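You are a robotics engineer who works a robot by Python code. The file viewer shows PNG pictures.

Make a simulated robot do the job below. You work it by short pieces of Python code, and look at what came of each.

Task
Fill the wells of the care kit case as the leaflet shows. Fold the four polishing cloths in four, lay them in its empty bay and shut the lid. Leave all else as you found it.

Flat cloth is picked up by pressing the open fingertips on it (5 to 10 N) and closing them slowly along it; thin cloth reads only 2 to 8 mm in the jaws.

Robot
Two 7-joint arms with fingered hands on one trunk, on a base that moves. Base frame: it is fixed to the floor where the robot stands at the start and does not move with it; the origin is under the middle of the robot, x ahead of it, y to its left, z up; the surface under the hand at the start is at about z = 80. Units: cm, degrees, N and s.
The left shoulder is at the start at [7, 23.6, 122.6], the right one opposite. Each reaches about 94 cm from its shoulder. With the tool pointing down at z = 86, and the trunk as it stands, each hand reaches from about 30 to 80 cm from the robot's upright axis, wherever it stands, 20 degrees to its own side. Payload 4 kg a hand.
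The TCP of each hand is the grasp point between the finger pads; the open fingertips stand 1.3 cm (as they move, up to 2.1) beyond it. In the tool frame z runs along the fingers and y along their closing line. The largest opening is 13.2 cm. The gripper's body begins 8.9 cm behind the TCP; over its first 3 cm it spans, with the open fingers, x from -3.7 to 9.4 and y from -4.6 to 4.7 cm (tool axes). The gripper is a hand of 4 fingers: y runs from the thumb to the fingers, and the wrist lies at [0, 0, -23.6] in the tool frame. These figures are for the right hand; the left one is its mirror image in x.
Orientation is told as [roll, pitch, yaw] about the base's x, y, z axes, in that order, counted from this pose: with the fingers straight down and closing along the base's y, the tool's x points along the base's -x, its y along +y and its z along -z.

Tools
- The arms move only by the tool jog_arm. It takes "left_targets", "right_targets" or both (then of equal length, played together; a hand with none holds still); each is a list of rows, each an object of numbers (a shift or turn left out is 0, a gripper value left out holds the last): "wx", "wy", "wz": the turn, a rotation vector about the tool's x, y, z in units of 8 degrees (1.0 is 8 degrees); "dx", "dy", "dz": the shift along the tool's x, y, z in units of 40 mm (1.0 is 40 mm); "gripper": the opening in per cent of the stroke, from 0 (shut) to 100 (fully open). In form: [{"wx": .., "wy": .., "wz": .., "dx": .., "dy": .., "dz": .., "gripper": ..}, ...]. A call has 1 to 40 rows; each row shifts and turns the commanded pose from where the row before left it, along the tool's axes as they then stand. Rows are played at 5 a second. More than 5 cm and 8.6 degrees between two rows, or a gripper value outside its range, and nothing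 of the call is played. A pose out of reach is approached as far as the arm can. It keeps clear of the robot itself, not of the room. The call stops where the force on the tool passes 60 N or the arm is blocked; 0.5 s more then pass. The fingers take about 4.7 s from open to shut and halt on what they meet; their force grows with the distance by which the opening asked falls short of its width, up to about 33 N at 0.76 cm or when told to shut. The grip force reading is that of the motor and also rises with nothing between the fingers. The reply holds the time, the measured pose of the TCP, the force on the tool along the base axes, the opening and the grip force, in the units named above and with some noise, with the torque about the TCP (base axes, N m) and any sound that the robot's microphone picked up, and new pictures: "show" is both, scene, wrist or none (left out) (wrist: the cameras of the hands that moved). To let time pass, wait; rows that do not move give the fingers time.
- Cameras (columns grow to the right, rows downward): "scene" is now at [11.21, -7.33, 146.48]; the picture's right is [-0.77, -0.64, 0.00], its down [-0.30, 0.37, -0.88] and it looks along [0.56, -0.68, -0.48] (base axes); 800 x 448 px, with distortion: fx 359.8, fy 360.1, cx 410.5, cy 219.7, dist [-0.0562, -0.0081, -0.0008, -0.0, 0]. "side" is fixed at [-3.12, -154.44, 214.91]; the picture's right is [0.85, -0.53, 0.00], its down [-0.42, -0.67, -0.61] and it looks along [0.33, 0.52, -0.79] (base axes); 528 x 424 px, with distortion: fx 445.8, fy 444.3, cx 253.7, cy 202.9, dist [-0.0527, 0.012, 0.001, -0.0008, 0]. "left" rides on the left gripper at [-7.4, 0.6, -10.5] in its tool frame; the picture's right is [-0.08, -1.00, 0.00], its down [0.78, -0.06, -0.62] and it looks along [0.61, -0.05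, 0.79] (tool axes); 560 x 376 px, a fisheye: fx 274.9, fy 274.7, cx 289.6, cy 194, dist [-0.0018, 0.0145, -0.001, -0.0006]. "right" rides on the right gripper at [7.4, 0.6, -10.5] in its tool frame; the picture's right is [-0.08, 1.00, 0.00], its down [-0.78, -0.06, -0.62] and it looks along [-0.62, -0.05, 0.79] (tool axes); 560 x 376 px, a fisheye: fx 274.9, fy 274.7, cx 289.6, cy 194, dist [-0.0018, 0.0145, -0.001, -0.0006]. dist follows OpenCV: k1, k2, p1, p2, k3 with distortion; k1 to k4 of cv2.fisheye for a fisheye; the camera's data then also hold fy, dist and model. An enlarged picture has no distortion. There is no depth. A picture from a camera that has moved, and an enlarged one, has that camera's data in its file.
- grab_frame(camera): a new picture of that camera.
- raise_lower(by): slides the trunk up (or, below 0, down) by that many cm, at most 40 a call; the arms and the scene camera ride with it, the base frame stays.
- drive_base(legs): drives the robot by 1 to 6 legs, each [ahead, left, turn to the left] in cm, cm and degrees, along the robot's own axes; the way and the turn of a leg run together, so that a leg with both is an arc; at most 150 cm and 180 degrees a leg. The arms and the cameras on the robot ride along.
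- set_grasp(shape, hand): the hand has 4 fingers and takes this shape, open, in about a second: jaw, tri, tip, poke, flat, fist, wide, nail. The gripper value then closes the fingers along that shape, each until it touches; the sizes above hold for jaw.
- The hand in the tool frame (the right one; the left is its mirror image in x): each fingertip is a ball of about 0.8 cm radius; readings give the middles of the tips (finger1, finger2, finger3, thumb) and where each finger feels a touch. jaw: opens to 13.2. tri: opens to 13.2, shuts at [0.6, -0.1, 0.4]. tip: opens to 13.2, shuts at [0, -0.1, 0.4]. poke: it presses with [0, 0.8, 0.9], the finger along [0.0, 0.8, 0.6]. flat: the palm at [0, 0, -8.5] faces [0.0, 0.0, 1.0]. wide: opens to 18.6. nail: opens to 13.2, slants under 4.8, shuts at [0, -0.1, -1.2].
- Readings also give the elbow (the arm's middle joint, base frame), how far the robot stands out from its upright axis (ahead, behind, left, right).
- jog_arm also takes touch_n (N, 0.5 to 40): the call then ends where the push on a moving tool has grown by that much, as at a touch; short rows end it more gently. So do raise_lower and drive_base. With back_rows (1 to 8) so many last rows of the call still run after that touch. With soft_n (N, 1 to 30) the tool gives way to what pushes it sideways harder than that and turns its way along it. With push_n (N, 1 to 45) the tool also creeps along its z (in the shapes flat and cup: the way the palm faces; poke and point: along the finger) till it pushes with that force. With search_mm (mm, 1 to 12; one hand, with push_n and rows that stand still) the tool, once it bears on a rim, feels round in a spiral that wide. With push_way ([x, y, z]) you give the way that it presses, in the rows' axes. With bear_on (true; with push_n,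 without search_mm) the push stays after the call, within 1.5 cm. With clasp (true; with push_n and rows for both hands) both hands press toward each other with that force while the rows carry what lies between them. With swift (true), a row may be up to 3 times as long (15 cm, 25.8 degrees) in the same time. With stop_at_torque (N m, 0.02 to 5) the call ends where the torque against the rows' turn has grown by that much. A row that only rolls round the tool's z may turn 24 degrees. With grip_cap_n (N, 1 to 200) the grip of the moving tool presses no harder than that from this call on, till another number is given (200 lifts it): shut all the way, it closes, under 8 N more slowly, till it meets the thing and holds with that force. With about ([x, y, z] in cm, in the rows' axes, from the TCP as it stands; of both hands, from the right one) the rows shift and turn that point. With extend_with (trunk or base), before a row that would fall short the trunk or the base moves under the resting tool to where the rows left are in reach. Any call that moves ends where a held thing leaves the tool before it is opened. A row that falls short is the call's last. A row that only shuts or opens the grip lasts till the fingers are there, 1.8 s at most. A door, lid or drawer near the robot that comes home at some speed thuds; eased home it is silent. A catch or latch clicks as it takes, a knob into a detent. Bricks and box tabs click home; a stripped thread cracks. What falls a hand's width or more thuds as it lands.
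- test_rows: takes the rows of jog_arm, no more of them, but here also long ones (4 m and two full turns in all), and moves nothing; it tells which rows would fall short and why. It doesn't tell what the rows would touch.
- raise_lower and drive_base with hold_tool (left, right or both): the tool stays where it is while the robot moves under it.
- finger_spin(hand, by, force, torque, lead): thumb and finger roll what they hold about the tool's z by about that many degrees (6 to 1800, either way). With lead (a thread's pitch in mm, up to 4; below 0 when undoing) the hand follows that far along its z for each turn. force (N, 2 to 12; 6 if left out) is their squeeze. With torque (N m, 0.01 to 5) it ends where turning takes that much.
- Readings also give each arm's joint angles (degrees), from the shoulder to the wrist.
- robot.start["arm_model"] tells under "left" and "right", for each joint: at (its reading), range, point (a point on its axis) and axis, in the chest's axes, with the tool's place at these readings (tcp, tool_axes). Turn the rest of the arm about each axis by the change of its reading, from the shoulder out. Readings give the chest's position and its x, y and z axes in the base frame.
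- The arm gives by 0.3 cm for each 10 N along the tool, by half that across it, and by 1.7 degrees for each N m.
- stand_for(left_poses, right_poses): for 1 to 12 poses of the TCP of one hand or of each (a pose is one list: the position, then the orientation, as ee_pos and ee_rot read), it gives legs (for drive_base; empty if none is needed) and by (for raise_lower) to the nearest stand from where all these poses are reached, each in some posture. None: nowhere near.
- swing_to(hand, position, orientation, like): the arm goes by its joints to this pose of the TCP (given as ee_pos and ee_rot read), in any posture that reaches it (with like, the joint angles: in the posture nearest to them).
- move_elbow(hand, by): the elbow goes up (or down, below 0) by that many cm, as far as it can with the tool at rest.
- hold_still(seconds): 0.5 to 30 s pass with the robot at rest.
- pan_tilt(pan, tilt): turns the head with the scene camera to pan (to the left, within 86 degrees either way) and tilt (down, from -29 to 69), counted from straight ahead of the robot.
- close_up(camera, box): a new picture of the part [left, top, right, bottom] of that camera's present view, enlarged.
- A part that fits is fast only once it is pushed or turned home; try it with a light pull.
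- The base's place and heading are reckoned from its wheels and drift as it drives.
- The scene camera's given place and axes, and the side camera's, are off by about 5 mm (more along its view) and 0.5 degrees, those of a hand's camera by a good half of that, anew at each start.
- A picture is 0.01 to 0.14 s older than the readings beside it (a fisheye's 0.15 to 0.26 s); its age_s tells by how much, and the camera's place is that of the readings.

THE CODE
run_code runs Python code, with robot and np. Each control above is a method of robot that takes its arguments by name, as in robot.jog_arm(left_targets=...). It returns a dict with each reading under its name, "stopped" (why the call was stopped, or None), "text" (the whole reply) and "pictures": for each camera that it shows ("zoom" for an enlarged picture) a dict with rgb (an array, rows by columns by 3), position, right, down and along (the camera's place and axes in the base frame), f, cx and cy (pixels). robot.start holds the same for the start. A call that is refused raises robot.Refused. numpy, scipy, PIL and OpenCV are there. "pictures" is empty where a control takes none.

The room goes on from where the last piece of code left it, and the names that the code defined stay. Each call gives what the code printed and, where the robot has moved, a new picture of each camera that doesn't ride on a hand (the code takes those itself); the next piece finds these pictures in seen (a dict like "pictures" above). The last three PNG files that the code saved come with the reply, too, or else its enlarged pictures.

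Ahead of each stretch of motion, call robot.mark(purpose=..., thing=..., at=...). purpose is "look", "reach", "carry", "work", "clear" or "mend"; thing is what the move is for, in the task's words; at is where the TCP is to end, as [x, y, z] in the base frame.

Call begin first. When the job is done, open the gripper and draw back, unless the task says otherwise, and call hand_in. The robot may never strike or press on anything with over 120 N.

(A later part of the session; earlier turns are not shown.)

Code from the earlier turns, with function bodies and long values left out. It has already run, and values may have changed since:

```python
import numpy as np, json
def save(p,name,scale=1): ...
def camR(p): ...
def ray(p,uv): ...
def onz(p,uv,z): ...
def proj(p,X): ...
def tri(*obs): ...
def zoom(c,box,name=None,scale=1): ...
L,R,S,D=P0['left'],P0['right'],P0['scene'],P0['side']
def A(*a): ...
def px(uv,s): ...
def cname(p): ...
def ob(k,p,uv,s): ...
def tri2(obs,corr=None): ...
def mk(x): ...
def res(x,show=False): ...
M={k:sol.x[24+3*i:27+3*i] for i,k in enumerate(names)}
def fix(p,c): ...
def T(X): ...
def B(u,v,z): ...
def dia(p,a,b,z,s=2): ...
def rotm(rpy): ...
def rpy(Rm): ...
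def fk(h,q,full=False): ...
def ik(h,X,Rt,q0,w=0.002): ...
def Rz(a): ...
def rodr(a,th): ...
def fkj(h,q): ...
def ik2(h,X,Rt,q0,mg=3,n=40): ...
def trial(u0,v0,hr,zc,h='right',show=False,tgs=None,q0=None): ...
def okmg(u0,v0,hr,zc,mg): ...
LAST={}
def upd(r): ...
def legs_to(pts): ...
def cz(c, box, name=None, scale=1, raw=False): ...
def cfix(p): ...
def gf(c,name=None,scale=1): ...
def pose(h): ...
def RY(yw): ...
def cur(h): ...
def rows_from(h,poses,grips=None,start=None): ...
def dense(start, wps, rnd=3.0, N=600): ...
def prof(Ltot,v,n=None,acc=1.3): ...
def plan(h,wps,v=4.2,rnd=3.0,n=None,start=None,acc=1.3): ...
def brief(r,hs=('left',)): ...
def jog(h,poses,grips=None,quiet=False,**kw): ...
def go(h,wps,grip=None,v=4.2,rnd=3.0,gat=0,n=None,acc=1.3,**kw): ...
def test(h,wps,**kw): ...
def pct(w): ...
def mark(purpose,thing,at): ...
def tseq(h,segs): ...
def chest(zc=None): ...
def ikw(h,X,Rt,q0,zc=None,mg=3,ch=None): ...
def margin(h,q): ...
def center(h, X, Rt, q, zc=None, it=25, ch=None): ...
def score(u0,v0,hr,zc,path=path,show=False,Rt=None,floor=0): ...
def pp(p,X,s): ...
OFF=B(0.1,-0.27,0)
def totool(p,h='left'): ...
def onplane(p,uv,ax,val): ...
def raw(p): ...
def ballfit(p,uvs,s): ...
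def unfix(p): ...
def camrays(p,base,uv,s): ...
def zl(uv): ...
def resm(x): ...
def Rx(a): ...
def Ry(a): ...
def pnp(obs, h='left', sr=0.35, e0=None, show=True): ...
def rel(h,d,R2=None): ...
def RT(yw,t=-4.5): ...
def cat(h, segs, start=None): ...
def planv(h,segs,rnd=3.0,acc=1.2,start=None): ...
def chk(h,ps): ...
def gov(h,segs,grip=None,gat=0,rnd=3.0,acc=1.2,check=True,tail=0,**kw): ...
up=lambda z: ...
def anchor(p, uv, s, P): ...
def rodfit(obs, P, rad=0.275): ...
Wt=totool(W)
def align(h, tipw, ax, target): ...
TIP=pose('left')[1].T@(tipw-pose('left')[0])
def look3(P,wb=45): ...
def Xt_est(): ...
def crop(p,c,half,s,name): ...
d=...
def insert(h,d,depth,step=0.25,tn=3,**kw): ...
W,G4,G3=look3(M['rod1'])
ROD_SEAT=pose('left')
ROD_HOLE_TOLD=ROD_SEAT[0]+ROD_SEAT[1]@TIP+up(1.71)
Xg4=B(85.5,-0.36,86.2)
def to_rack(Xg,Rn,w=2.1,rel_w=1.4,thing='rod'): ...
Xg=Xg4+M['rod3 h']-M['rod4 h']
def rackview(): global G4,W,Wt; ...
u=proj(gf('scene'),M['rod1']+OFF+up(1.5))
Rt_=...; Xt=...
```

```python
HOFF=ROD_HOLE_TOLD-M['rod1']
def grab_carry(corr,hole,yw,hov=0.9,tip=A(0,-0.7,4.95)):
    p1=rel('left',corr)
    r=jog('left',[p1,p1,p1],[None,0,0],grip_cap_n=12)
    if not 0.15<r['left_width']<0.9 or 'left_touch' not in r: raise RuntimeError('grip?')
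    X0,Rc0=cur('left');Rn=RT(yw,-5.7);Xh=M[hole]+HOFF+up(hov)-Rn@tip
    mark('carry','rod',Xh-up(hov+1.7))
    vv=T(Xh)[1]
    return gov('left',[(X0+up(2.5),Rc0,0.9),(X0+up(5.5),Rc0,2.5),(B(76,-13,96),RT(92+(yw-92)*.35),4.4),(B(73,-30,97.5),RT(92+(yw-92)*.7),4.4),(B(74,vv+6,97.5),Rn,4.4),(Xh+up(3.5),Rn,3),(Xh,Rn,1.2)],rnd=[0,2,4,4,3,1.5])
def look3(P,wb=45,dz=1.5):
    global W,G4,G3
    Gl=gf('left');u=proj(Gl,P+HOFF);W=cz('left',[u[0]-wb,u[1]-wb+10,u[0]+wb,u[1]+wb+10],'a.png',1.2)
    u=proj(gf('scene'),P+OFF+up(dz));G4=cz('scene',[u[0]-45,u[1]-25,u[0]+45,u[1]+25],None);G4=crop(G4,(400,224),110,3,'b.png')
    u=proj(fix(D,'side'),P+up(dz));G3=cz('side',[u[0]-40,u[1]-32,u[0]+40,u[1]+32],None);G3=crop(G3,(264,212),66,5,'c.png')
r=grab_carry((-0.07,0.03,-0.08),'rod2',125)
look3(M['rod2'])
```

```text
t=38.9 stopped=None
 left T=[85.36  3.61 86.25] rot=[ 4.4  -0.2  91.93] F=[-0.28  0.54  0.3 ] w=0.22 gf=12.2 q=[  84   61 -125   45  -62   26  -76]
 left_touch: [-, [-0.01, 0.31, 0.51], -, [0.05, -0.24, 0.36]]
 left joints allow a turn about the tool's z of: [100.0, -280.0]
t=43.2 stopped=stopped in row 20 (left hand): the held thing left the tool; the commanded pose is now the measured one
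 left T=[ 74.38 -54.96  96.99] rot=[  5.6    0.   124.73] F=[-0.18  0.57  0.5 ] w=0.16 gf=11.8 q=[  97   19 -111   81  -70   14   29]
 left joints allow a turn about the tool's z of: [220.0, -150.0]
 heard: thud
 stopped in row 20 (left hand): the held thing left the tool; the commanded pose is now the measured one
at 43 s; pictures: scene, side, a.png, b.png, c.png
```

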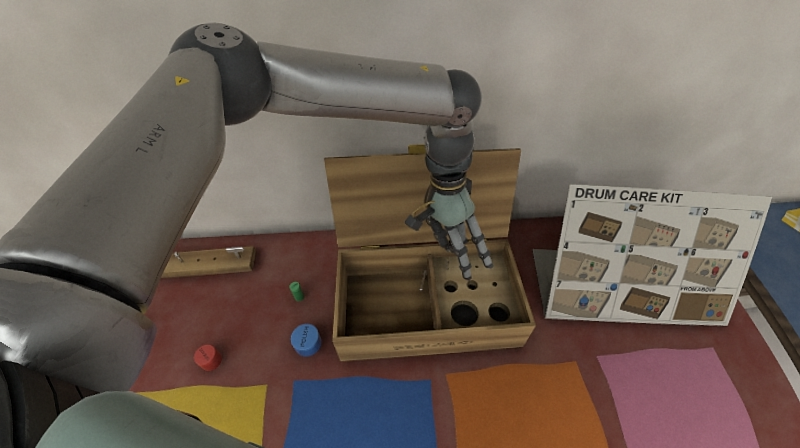

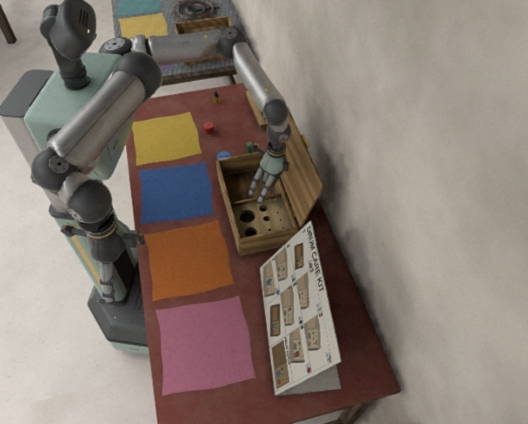

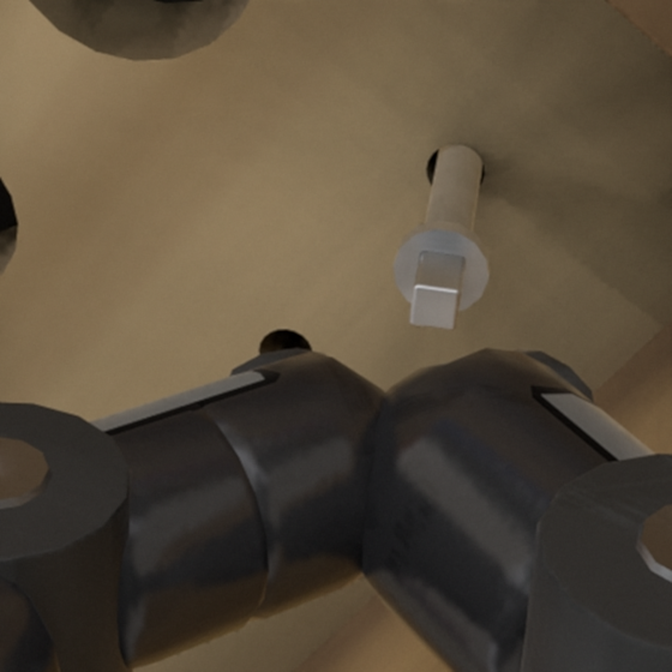

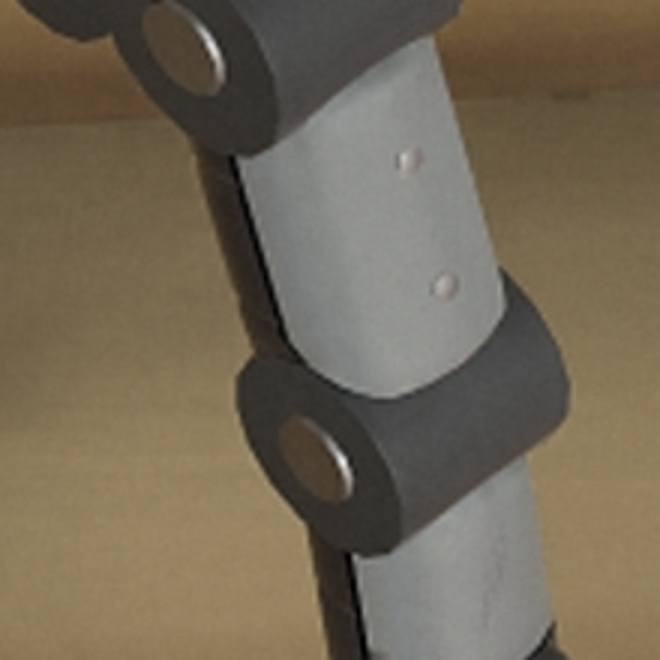

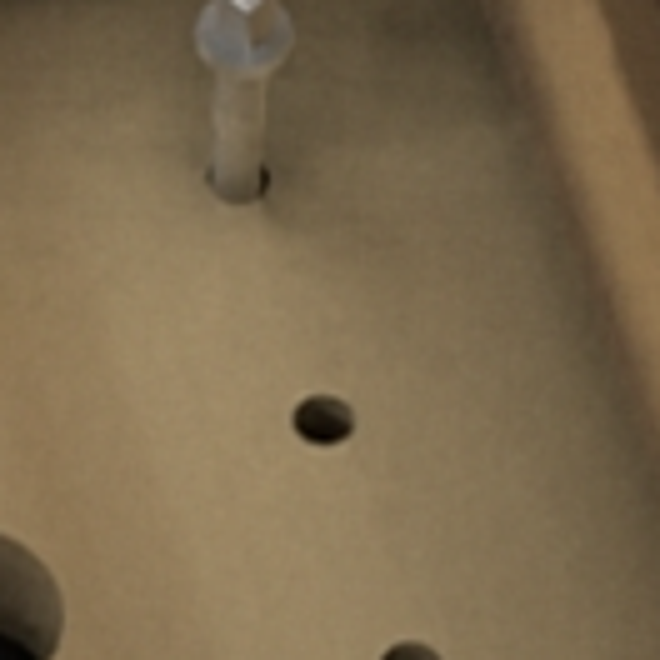

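```python
Ga=cz('scene',[375,250,465,325],'a.png',1.3)
Gb=cz('side',[212,150,292,214],'b.png',1.8)
Gc=gf('left','c.png',2)
```

```text
at 43 s; pictures: a.png, b.png, c.png
```

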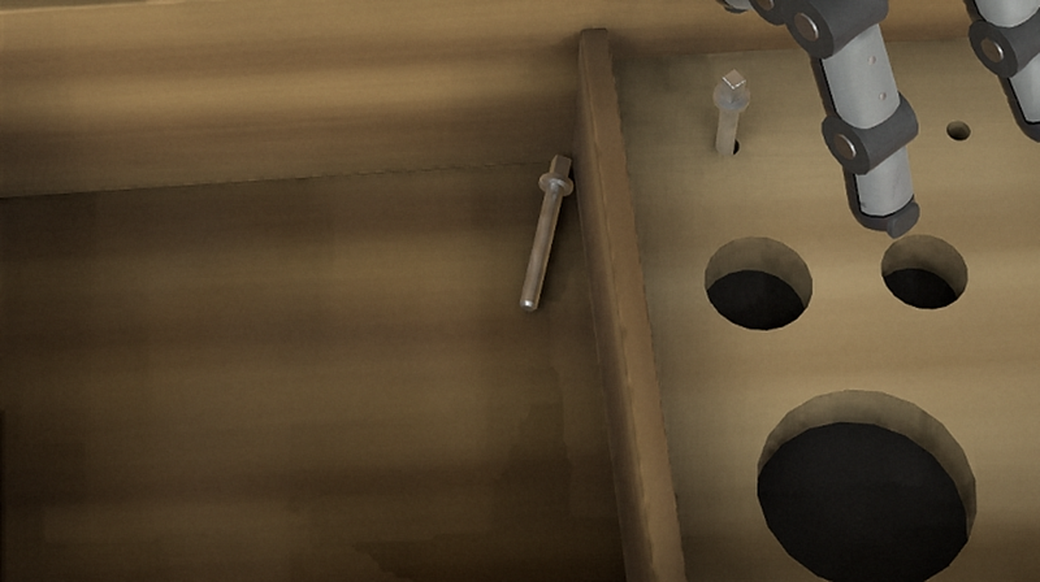

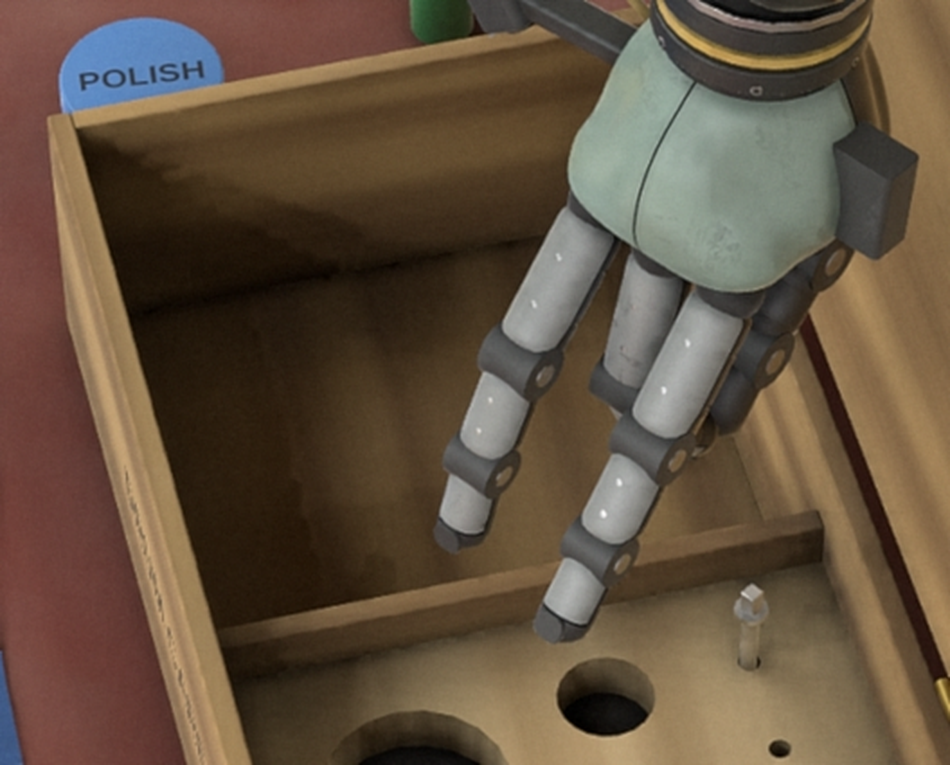

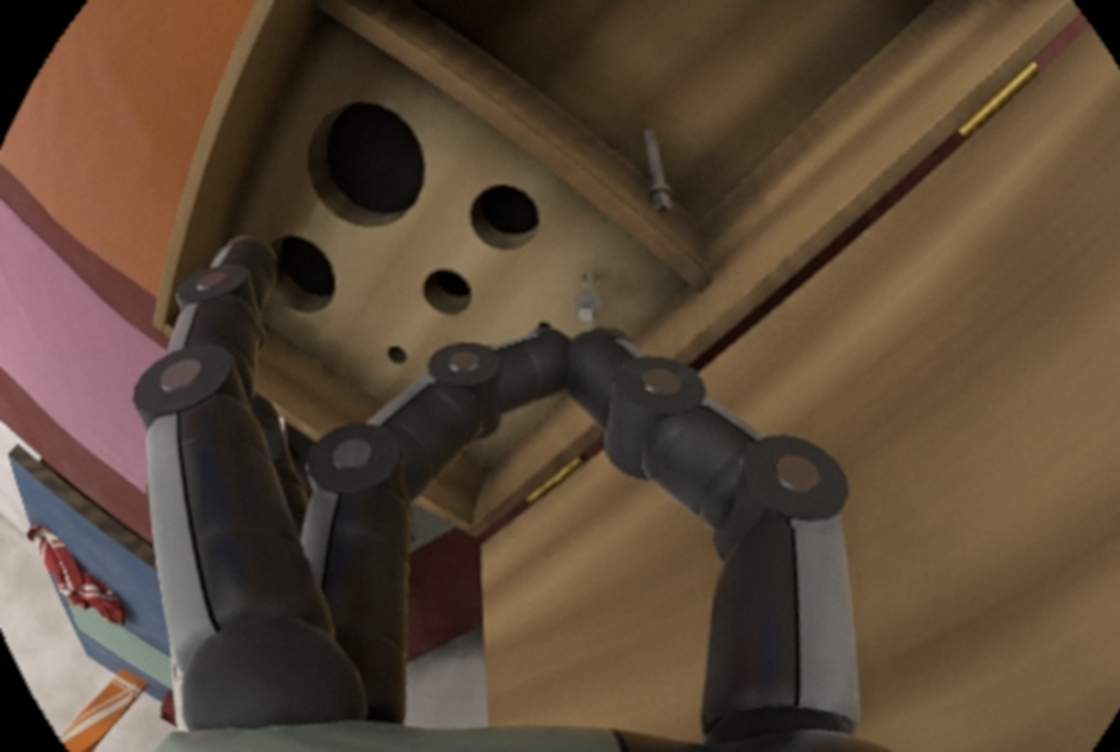

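```python
Wf=cz('left',[285,40,375,130],'a.png',1.5)
Ga2=cz('scene',[385,262,465,307],'b.png',1.5)
```

```text
at 43 s; pictures: a.png, b.png
```

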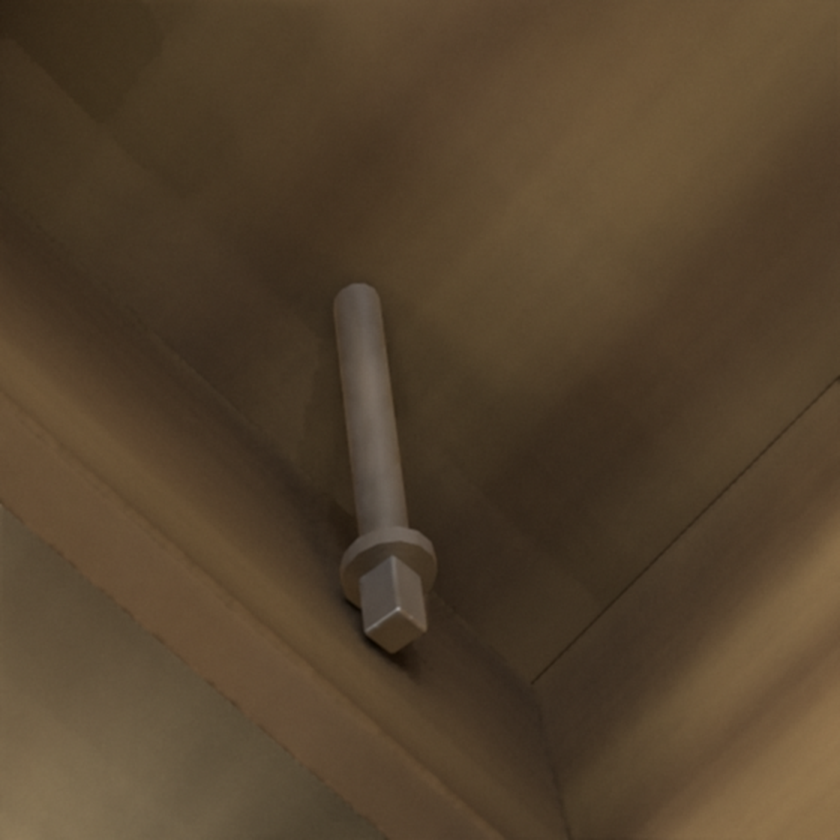

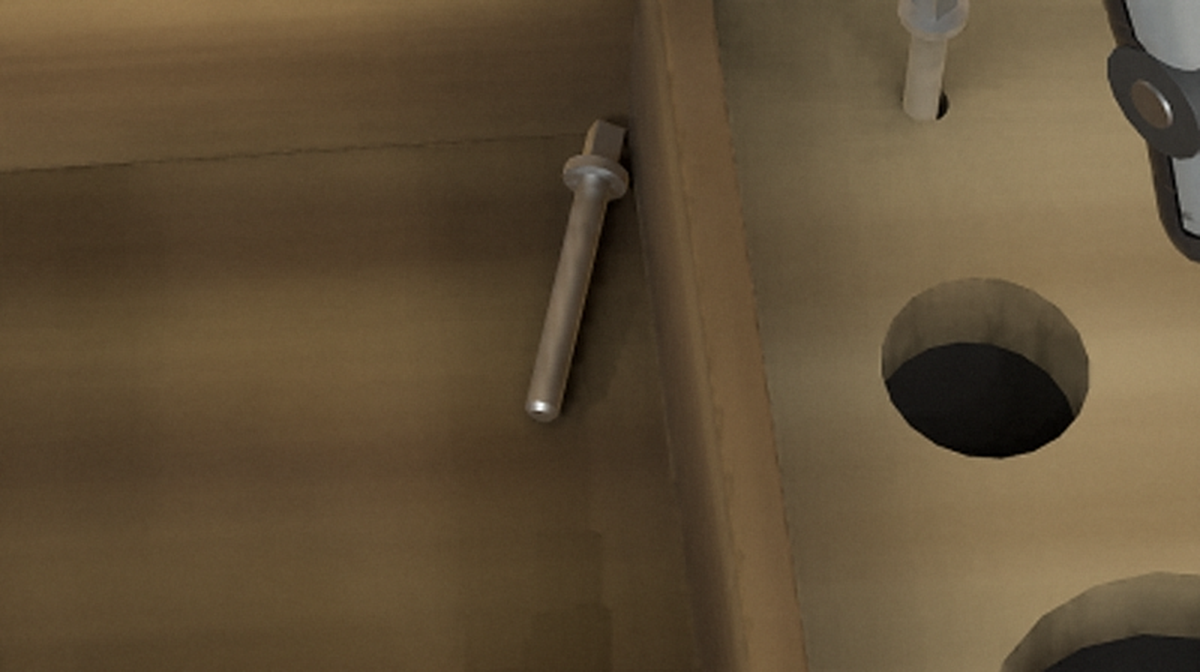

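```python
def shift(p,d): q=dict(p);q['position']=p['position']+d;return q
Wm=shift(Wf,-HOFF);Gm=anchor(Ga2,(926,104),1.5,M['rod1'])
for n,a,b in(('tip',(356,297),(542,410)),('collar',(389,567),(595,177)),('head end',(395,630),(609,133)),('corner',(533,683),(634,131))):
    X,e=tri((Wm,px(a,1.5)),(Gm,px(b,1.5)));M['f '+n]=X;print(n,T(X),e)
print(np.linalg.norm(M['f tip']-M['f head end']))
print('floor edge', T(onz(Gm,px((10,172),1.5),M['f corner'][2])),T(onz(Gm,px((685,560),1.5),M['f corner'][2])))
```

```text
tip [ 74.05 -50.15  81.24] [0.82, 0.82]
collar [ 75.11 -50.97  86.35] [0.9, 0.9]
head end [ 75.3  -51.16  87.3 ] [0.91, 0.91]
corner [ 78.39 -51.83  82.46] [0.69, 0.69]
6.268053488048325
floor edge [ 78.08 -41.29  82.46] [ 70.45 -51.12  82.46]
at 43 s; pictures: none, as the robot has not moved
```

```python
print([ (k,pp(shift(Gc,-HOFF),M[k],2)) for k in('rod1','rod2','key','wbottle','wwax','div back')])
print(pp(Ga2,M['rod1']+OFF,1.5),pp(Ga2,M['wbottle']+OFF,1.5))
print(T(Wf['position']),T(Gc['position']),T(pose('left')[0]),LAST['left_ee_rot'])
Wn=cz('left',[200,40,400,200],'a.png',1.7)
print(pp(shift(Wn,-HOFF),np.array([M[k] for k in('rod1','rod2','wbottle','wwax','div back')]),1.7))
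```

```text
[('rod1', array([610.2, 254.6])), ('rod2', array([559.8, 306.7])), ('key', array([403.2, 335.9])), ('wbottle', array([518.9, 189.5])), ('wwax', array([456.9, 268.5])), ('div back', array([730.9, 260.9]))]
[922.4 102.1] [983.1 366.1]
[ 70.56 -48.2  107.35] [ 70.56 -48.2  107.35] [ 74.38 -54.96  96.99] [5.6, 0.0, 107.1]
[[484.2 557.3]
 [380.8 667. ]
 [292.5 411.4]
 [165.2 583.1]
 [739.9 564.2]]
at 43 s; pictures: a.png
```

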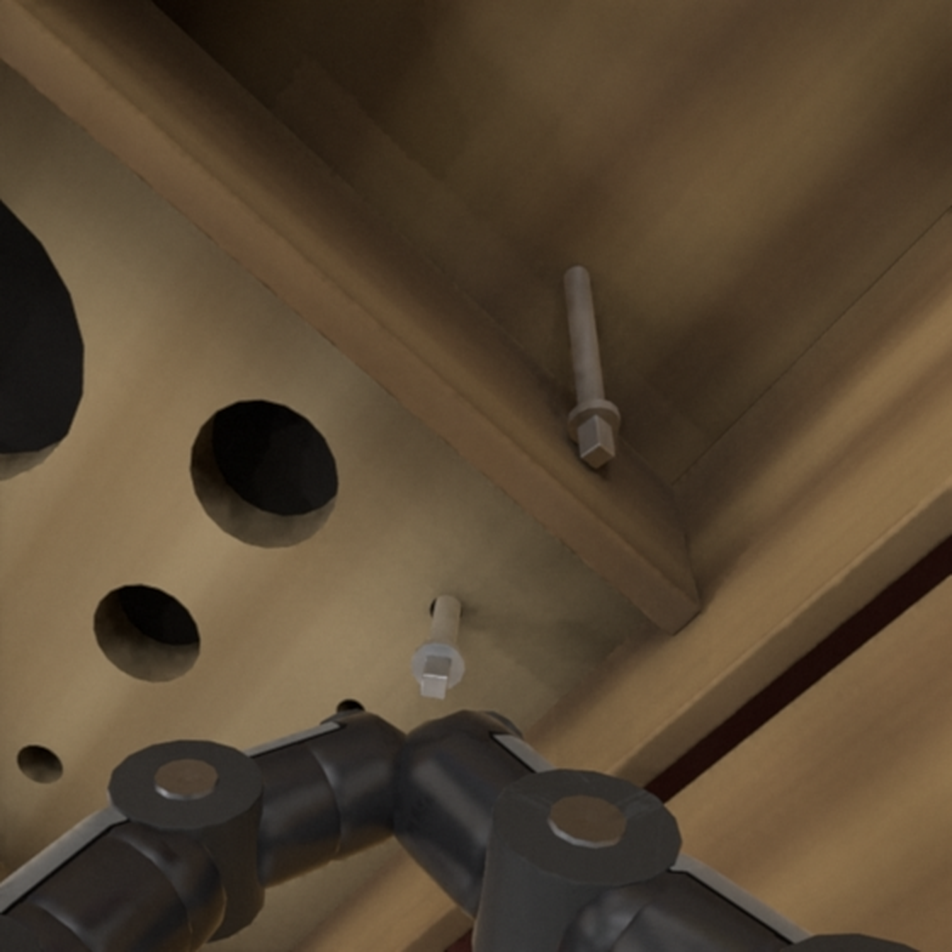

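```python
print(Wn['age_s'])
r=upd(robot.hold_still(seconds=0.5));brief(r)
Wn=cz('left',[200,40,400,200],'a.png',1.7);print(Wn['age_s'])
print(pp(shift(Wn,-HOFF),np.array([M[k] for k in('rod1','rod2','wbottle','wwax','div back')]),1.7))
```

```text
0.244
t=43.7 stopped=None
 left T=[ 74.36 -54.96  97.02] rot=[  5.6   -0.1  124.73] F=[-0.25  0.45  0.5 ] w=0.38 gf=0.0 q=[  97   19 -111   81  -70   15   29]
0.22
[[484.5 558.6]
 [381.4 668.2]
 [293.3 413. ]
 [166.2 584.4]
 [739.8 565.5]]
at 44 s; pictures: scene, side, a.png
```

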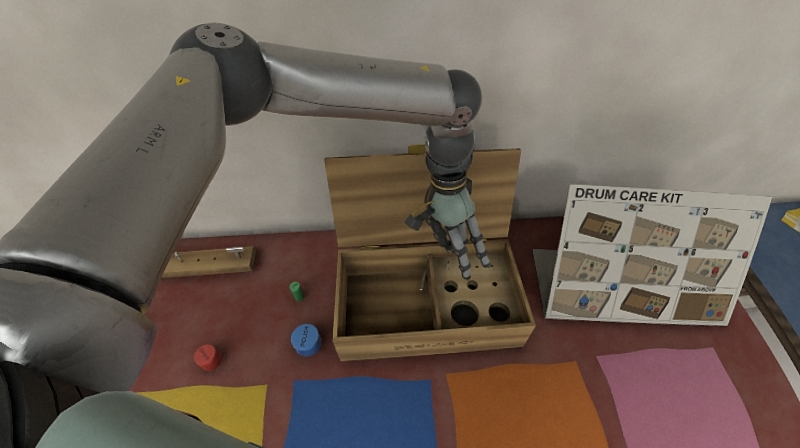

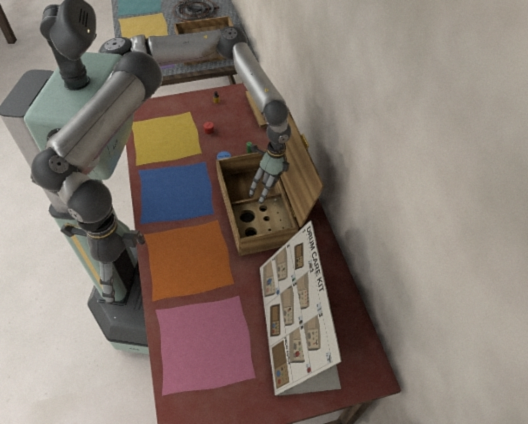

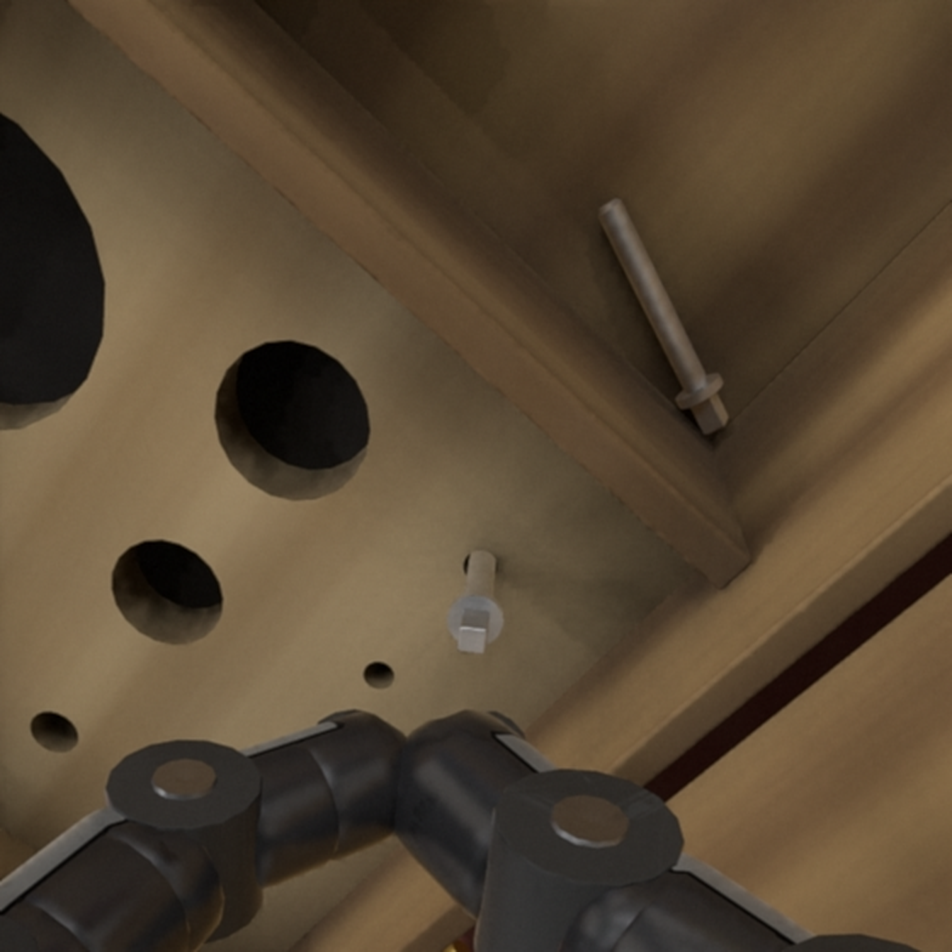

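```python
Wm=anchor(Wn,(480,566),1.7,M['rod1'])
Ga2=cz('scene',[385,262,465,307],'c.png',1.0);Gm=anchor(Ga2,(926,104),1.5,M['rod1'])
Xg4=B(85.5,-0.33,86.08)
def to_rack(Xg,Rn,w=2.1,rel_w=1.4,thing='rod',release=True):
    X0,R0_=cur('left');segs=[]
    if release:
        mark('clear',thing,X0+up(3))
        jog('left',[(X0,R0_)],[pct(rel_w)],quiet=True)
        segs=[(X0+B(-0.2,0,2.5),R0_,1.5),(B(73.5,T(X0)[1]+6,96),RT(122),4.4)]
    mark('reach',thing,Xg)
    segs+=[(B(73,-30,96.5),RT(112),4.4),(B(78,-12,93.5),RT(98),4.4),(Xg+up(4),Rn,4),(Xg,Rn,1.2)]
    return gov('left',segs,rnd=[1,3,4,4,2][5-len(segs)+1:],grip=pct(w),gat=6 if release else 0,tail=2)
Xg=Xg4+M['rod2 h']-M['rod4 h'];Xg[2]=Xg4[2]
r=to_rack(Xg,RT(92),release=False)
rackview()
u=proj(gf('scene'),M['rod2 top']+OFF);G4=cz('scene',[u[0]-37,u[1]-21,u[0]+37,u[1]+21],None);G4=crop(G4,(400,224),130,3,'b.png')
u=proj(fix(D,'side'),M['rod2 top']);G3=cz('side',[u[0]-40,u[1]-32,u[0]+40,u[1]+32],None);G3=crop(G3,(264,212),66,5,'c.png')
```

```text
t=48.6 stopped=None
 left T=[85.3   7.81 85.86] rot=[ 4.3   0.3  91.93] F=[0.2  0.38 0.7 ] w=2.21 gf=0.2 q=[  79   58 -127   32  -61   35  -82]
 left joints allow a turn about the tool's z of: [100.0, -260.0]
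at 49 s; pictures: scene, side, a.png, b.png, c.png
```

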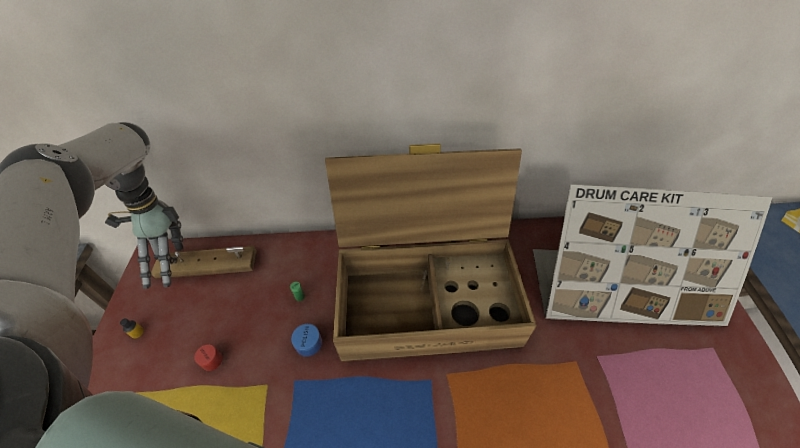

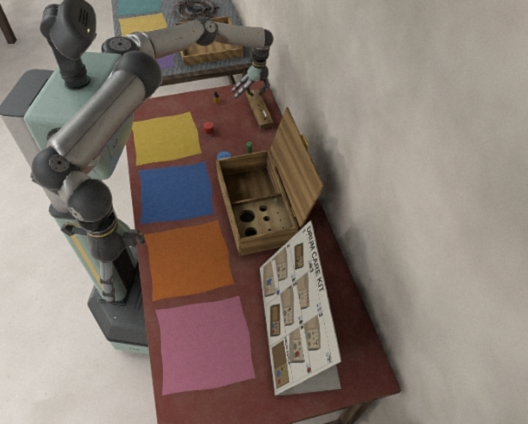

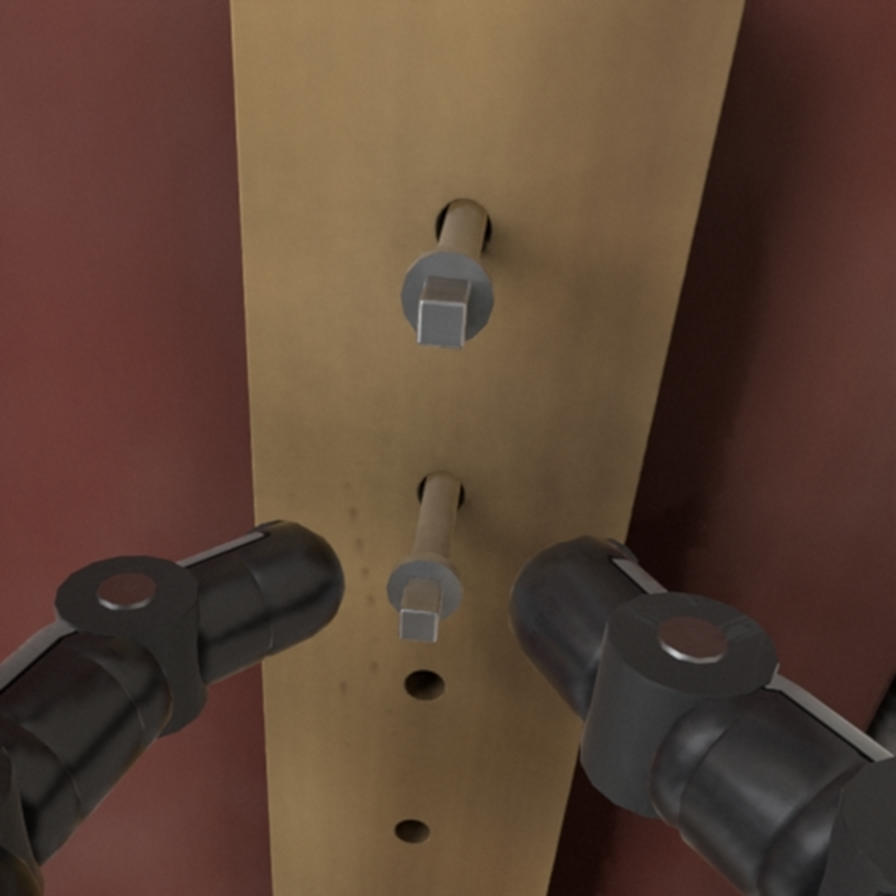

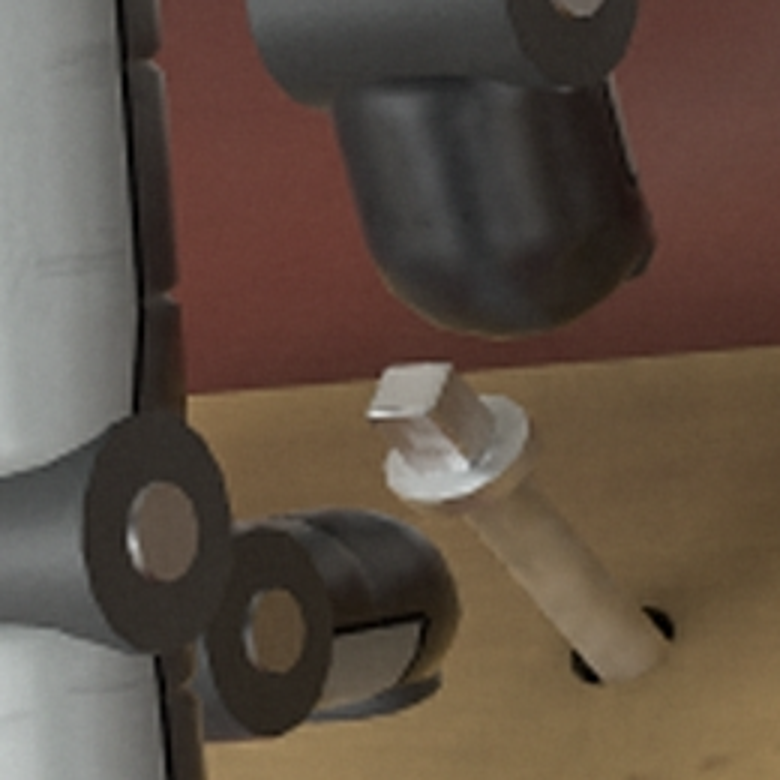

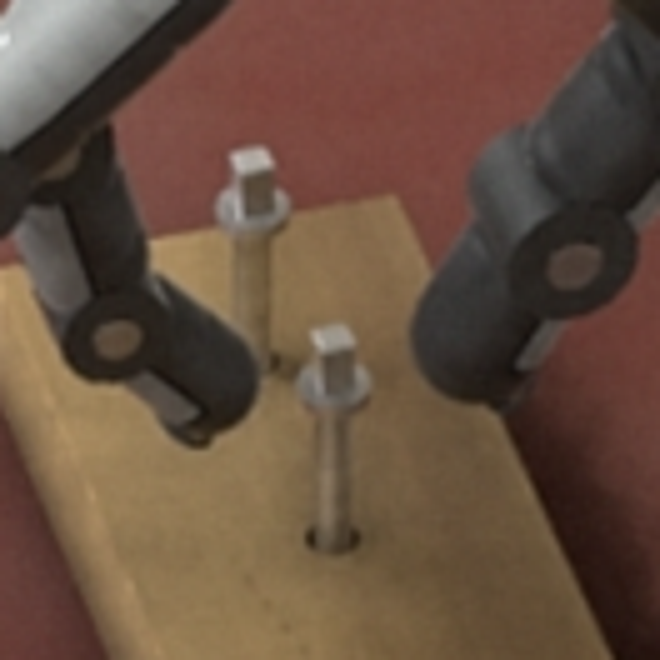

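```python
Xt,Rt_=pnp([(W,(419,625),1.6,M['rod2 top']),(W,(441,492),1.6,M['rod2 h']),(W,(442,324),1.6,M['rod1 top']),(W,(464,226),1.6,M['rod1 h']),(W,(424,685),1.6,M['rod3 h']),(W,(412,831),1.6,M['rod4 h'])])
print('rod top in tool (pnp)',Rt_.T@(M['rod2 top']-Xt),LAST['left_fingertips'])
tips=np.array(LAST['left_fingertips'])
Ga=anchor(G4,(409,390),3,M['rod2 top']);Gs=anchor(G3,(333,338),5,M['rod2 top'])
th,e=tri((Ga,px((503,205),3)),(Gs,px((471,345),5)));fi,e2=tri((Ga,px((348,610),3)),(Gs,px((207,383),5)))
print(e,e2,'from thumb',Rt_.T@(M['rod2 top']-th)+tips[3],'from finger',Rt_.T@(M['rod2 top']-fi)+tips[1])
print(T(pose('left')[0]),T(cur('left')[0]))
```

```text
true-told [-0.46  0.56  0.35] rot [ 0.16  0.05 -0.17] rms 0.45 sd [0.01 0.03 0.06]
rod top in tool (pnp) [ 0.13  0.01 -0.12] [[-2.3, 10.21, -1.23], [-0.01, 1.92, 0.47], [2.38, 10.28, -1.2], [0.05, -1.96, 0.34]]
[0.14, 0.14] [0.0, 0.0] from thumb [0.11 0.12 0.05] from finger [ 0.09  0.18 -0.12]
[85.3   7.81 85.86] [85.22  7.63 86.08]
at 49 s; pictures: none, as the robot has not moved
```

```python
p1=rel('left',(0.11,0.17,0.0))
r=jog('left',[p1,p1,p1,p1],[None,None,0,0],grip_cap_n=7);print(r['left_fingertips'])
Wk=cz('left',[250,140,330,220],'a.png',1.3)
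u=proj(fix(D,'side'),M['rod2 top']);G3=cz('side',[u[0]-40,u[1]-32,u[0]+40,u[1]+32],None);G3=crop(G3,(264,212),66,5,'c.png')
```

```text
t=50.8 stopped=None
 left T=[85.13  7.65 86.05] rot=[ 4.2   0.3  91.93] F=[0.52 0.69 2.1 ] w=0.51 gf=4.8 q=[  80   59 -126   34  -61   34  -82]
 left_touch: [-, [-0.04, 0.17, 0.72], -, [0.03, -0.75, 0.79]]
 left joints allow a turn about the tool's z of: [100.0, -270.0]
[[-2.3, 9.4, -0.48], [-0.02, 0.69, 0.49], [2.34, 9.47, -0.52], [0.02, -1.3, 0.26]]
at 51 s; pictures: scene, side, a.png, c.png
```

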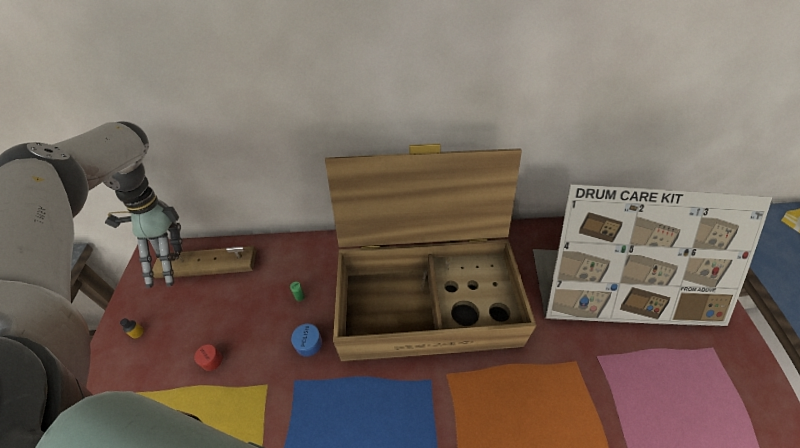

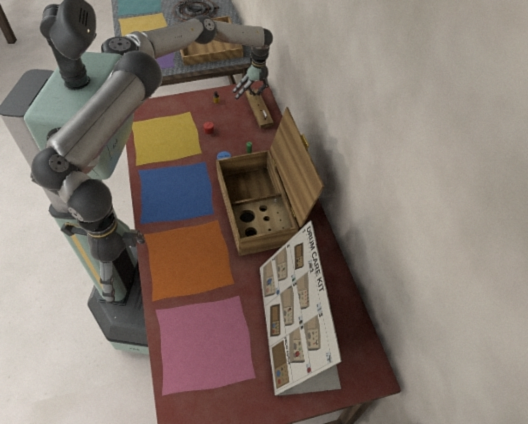

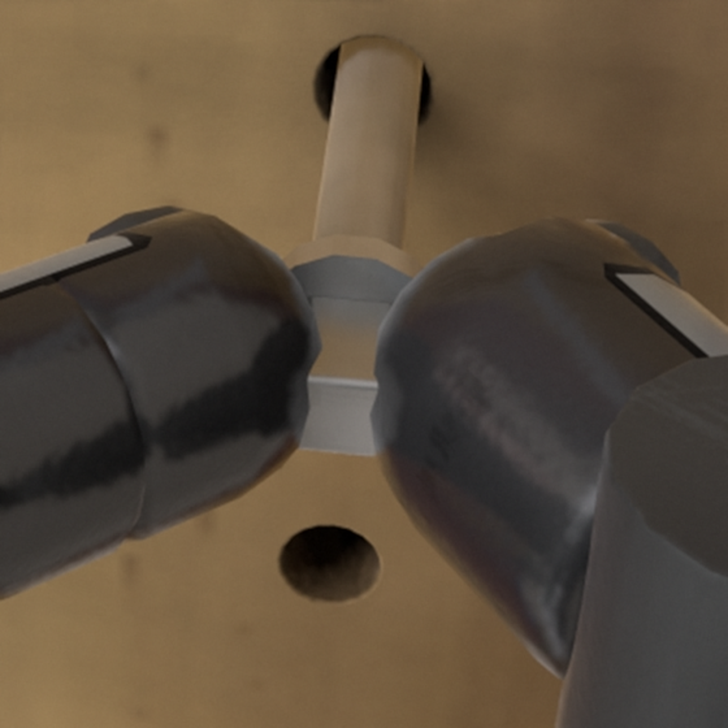

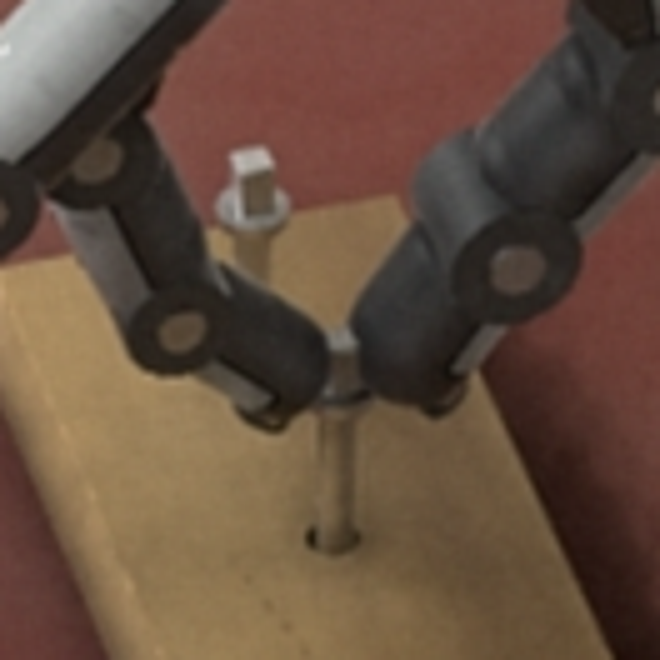

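```python
def lift_carry(hole,yw,hov=0.9,tip=A(0,-0.65,5.0),minw=0.3):
    X0,Rc0=cur('left');Rn=RT(yw,-5.2);Xh=M[hole]+HOFF+up(hov)-Rn@tip
    mark('carry','rod',Xh-up(hov+1.7))
    r=gov('left',[(X0+up(2.6),Rc0,0.8)],acc=0.8,check=False)
    if r['left_width']<minw or 'left_touch' not in r: print('weak hold');return r
    vv=T(Xh)[1]
    return gov('left',[(X0+up(6),Rc0,2.5),(B(76,-13,96),RT(92+(yw-92)*.35),3.6),(B(73,-30,97.5),RT(92+(yw-92)*.7),3.6),(B(74,vv+6,97.5),Rn,3.6),(Xh+up(3.5),Rn,2.5),(Xh,Rn,1.2)],rnd=[2,4,4,3,1.5],acc=0.8,tail=2)
r=lift_carry('rod2',125)
look3(M['rod2'])
```

```text
t=52.1 stopped=None
 left T=[85.12  7.68 88.5 ] rot=[ 4.2   0.3  91.93] F=[ 0.04  0.54 -0.2 ] w=0.45 gf=6.8 q=[  85   61 -126   37  -65   30  -83]
 left_touch: [-, [-0.03, 0.18, 0.57], -, [-0.04, -0.46, 0.55]]
 left joints allow a turn about the tool's z of: [100.0, -270.0]
t=59.1 stopped=None
 left T=[ 75.76 -59.25  92.23] rot=[  5.     0.2  124.93] F=[-0.18  0.57 -0.1 ] w=0.38 gf=6.7 q=[  91   10 -113   66  -67   15   25]
 left_touch: [-, [0.04, 0.14, 0.6], -, [-0.05, -0.45, 0.49]]
 left joints allow a turn about the tool's z of: [220.0, -150.0]
at 59 s; pictures: scene, side, a.png, b.png, c.png
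```

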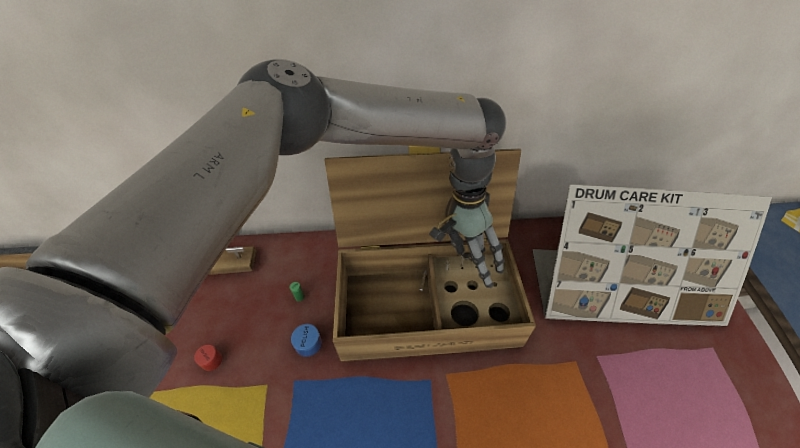

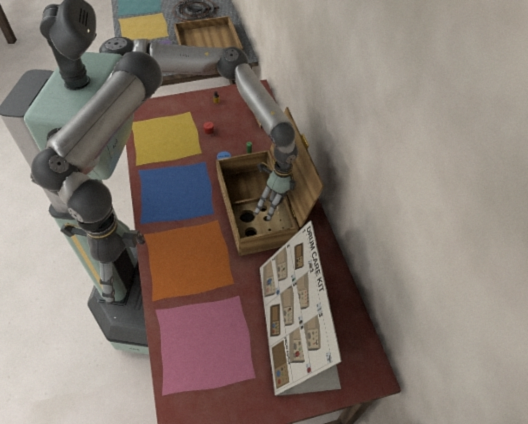

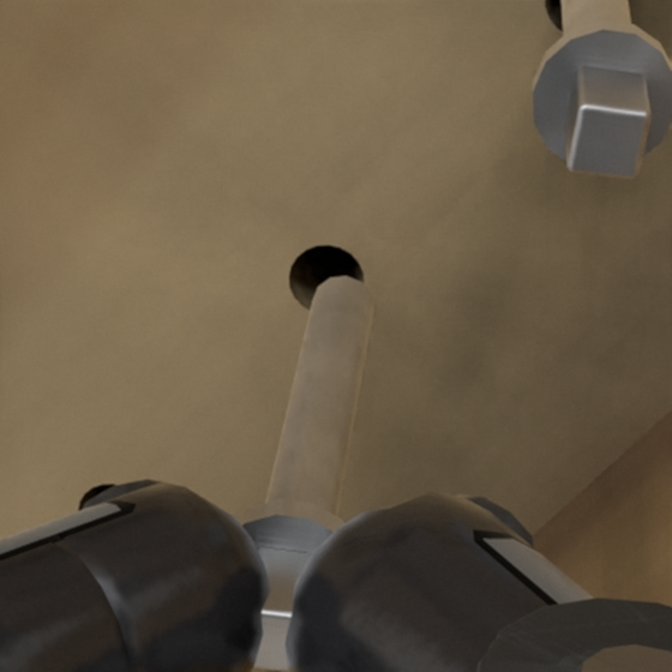

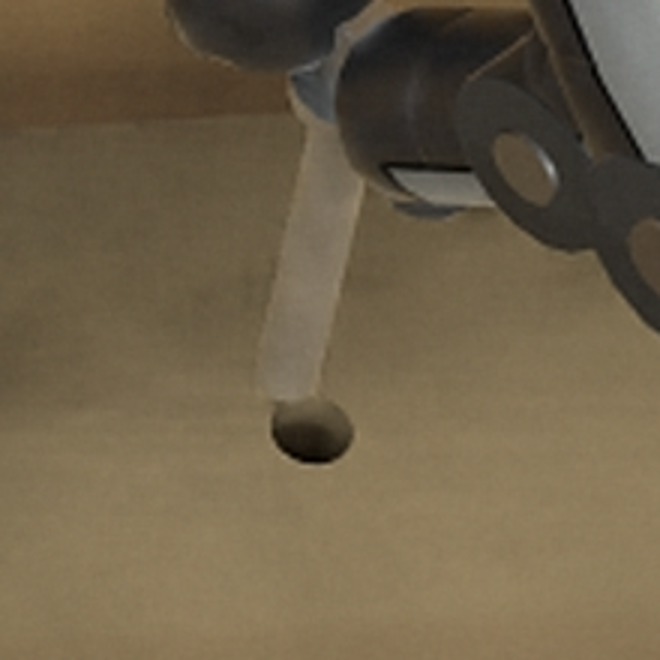

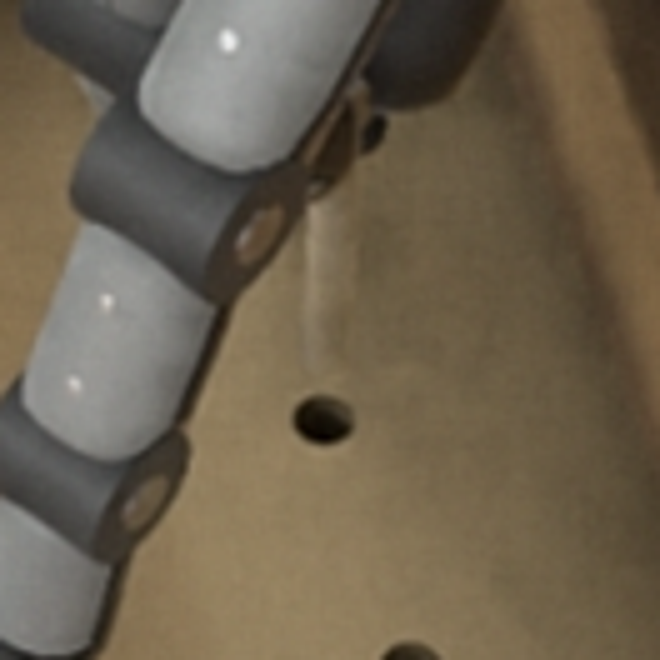

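```python
d,ax=rodfit([(W,1.2,(326,279),(347,276),(304,500)),(G4,3,(313,431),(286,402),(328,190)),(G3,5,(324,420),(328,375),(333,220))],M['rod2'])
def over(d,ax,hz=0.25,tip=A(0,-0.65,5.0),minang=0.0):
    X,Rm=pose('left');tipw=X+Rm@tip
    if np.degrees(np.hypot(ax[0],ax[1]))<minang: ax=A(0,0,1)
    Xn,Rn=align('left',tipw,ax,tipw-d+up(hz))
    return gov('left',[(Xn,Rn,0.5)],acc=0.4,tail=2,check=False)
r=over(d,ax)
look3(M['rod2'])
```

```text
tip-hole [0.06 0.25 0.81] lean deg (top toward u,v) [-1.12 -0.24] rms 0.95
t=60.0 stopped=None
 left T=[ 75.85 -59.42  91.71] rot=[  6.1   -0.2  124.93] F=[-0.18  0.57  0.  ] w=0.38 gf=6.5 q=[  91    9 -113   64  -67   16   24]
 left_touch: [-, [-0.03, 0.23, 0.6], -, [-0.05, -0.36, 0.5]]
 left joints allow a turn about the tool's z of: [220.0, -160.0]
at 60 s; pictures: scene, side, a.png, b.png, c.png
```

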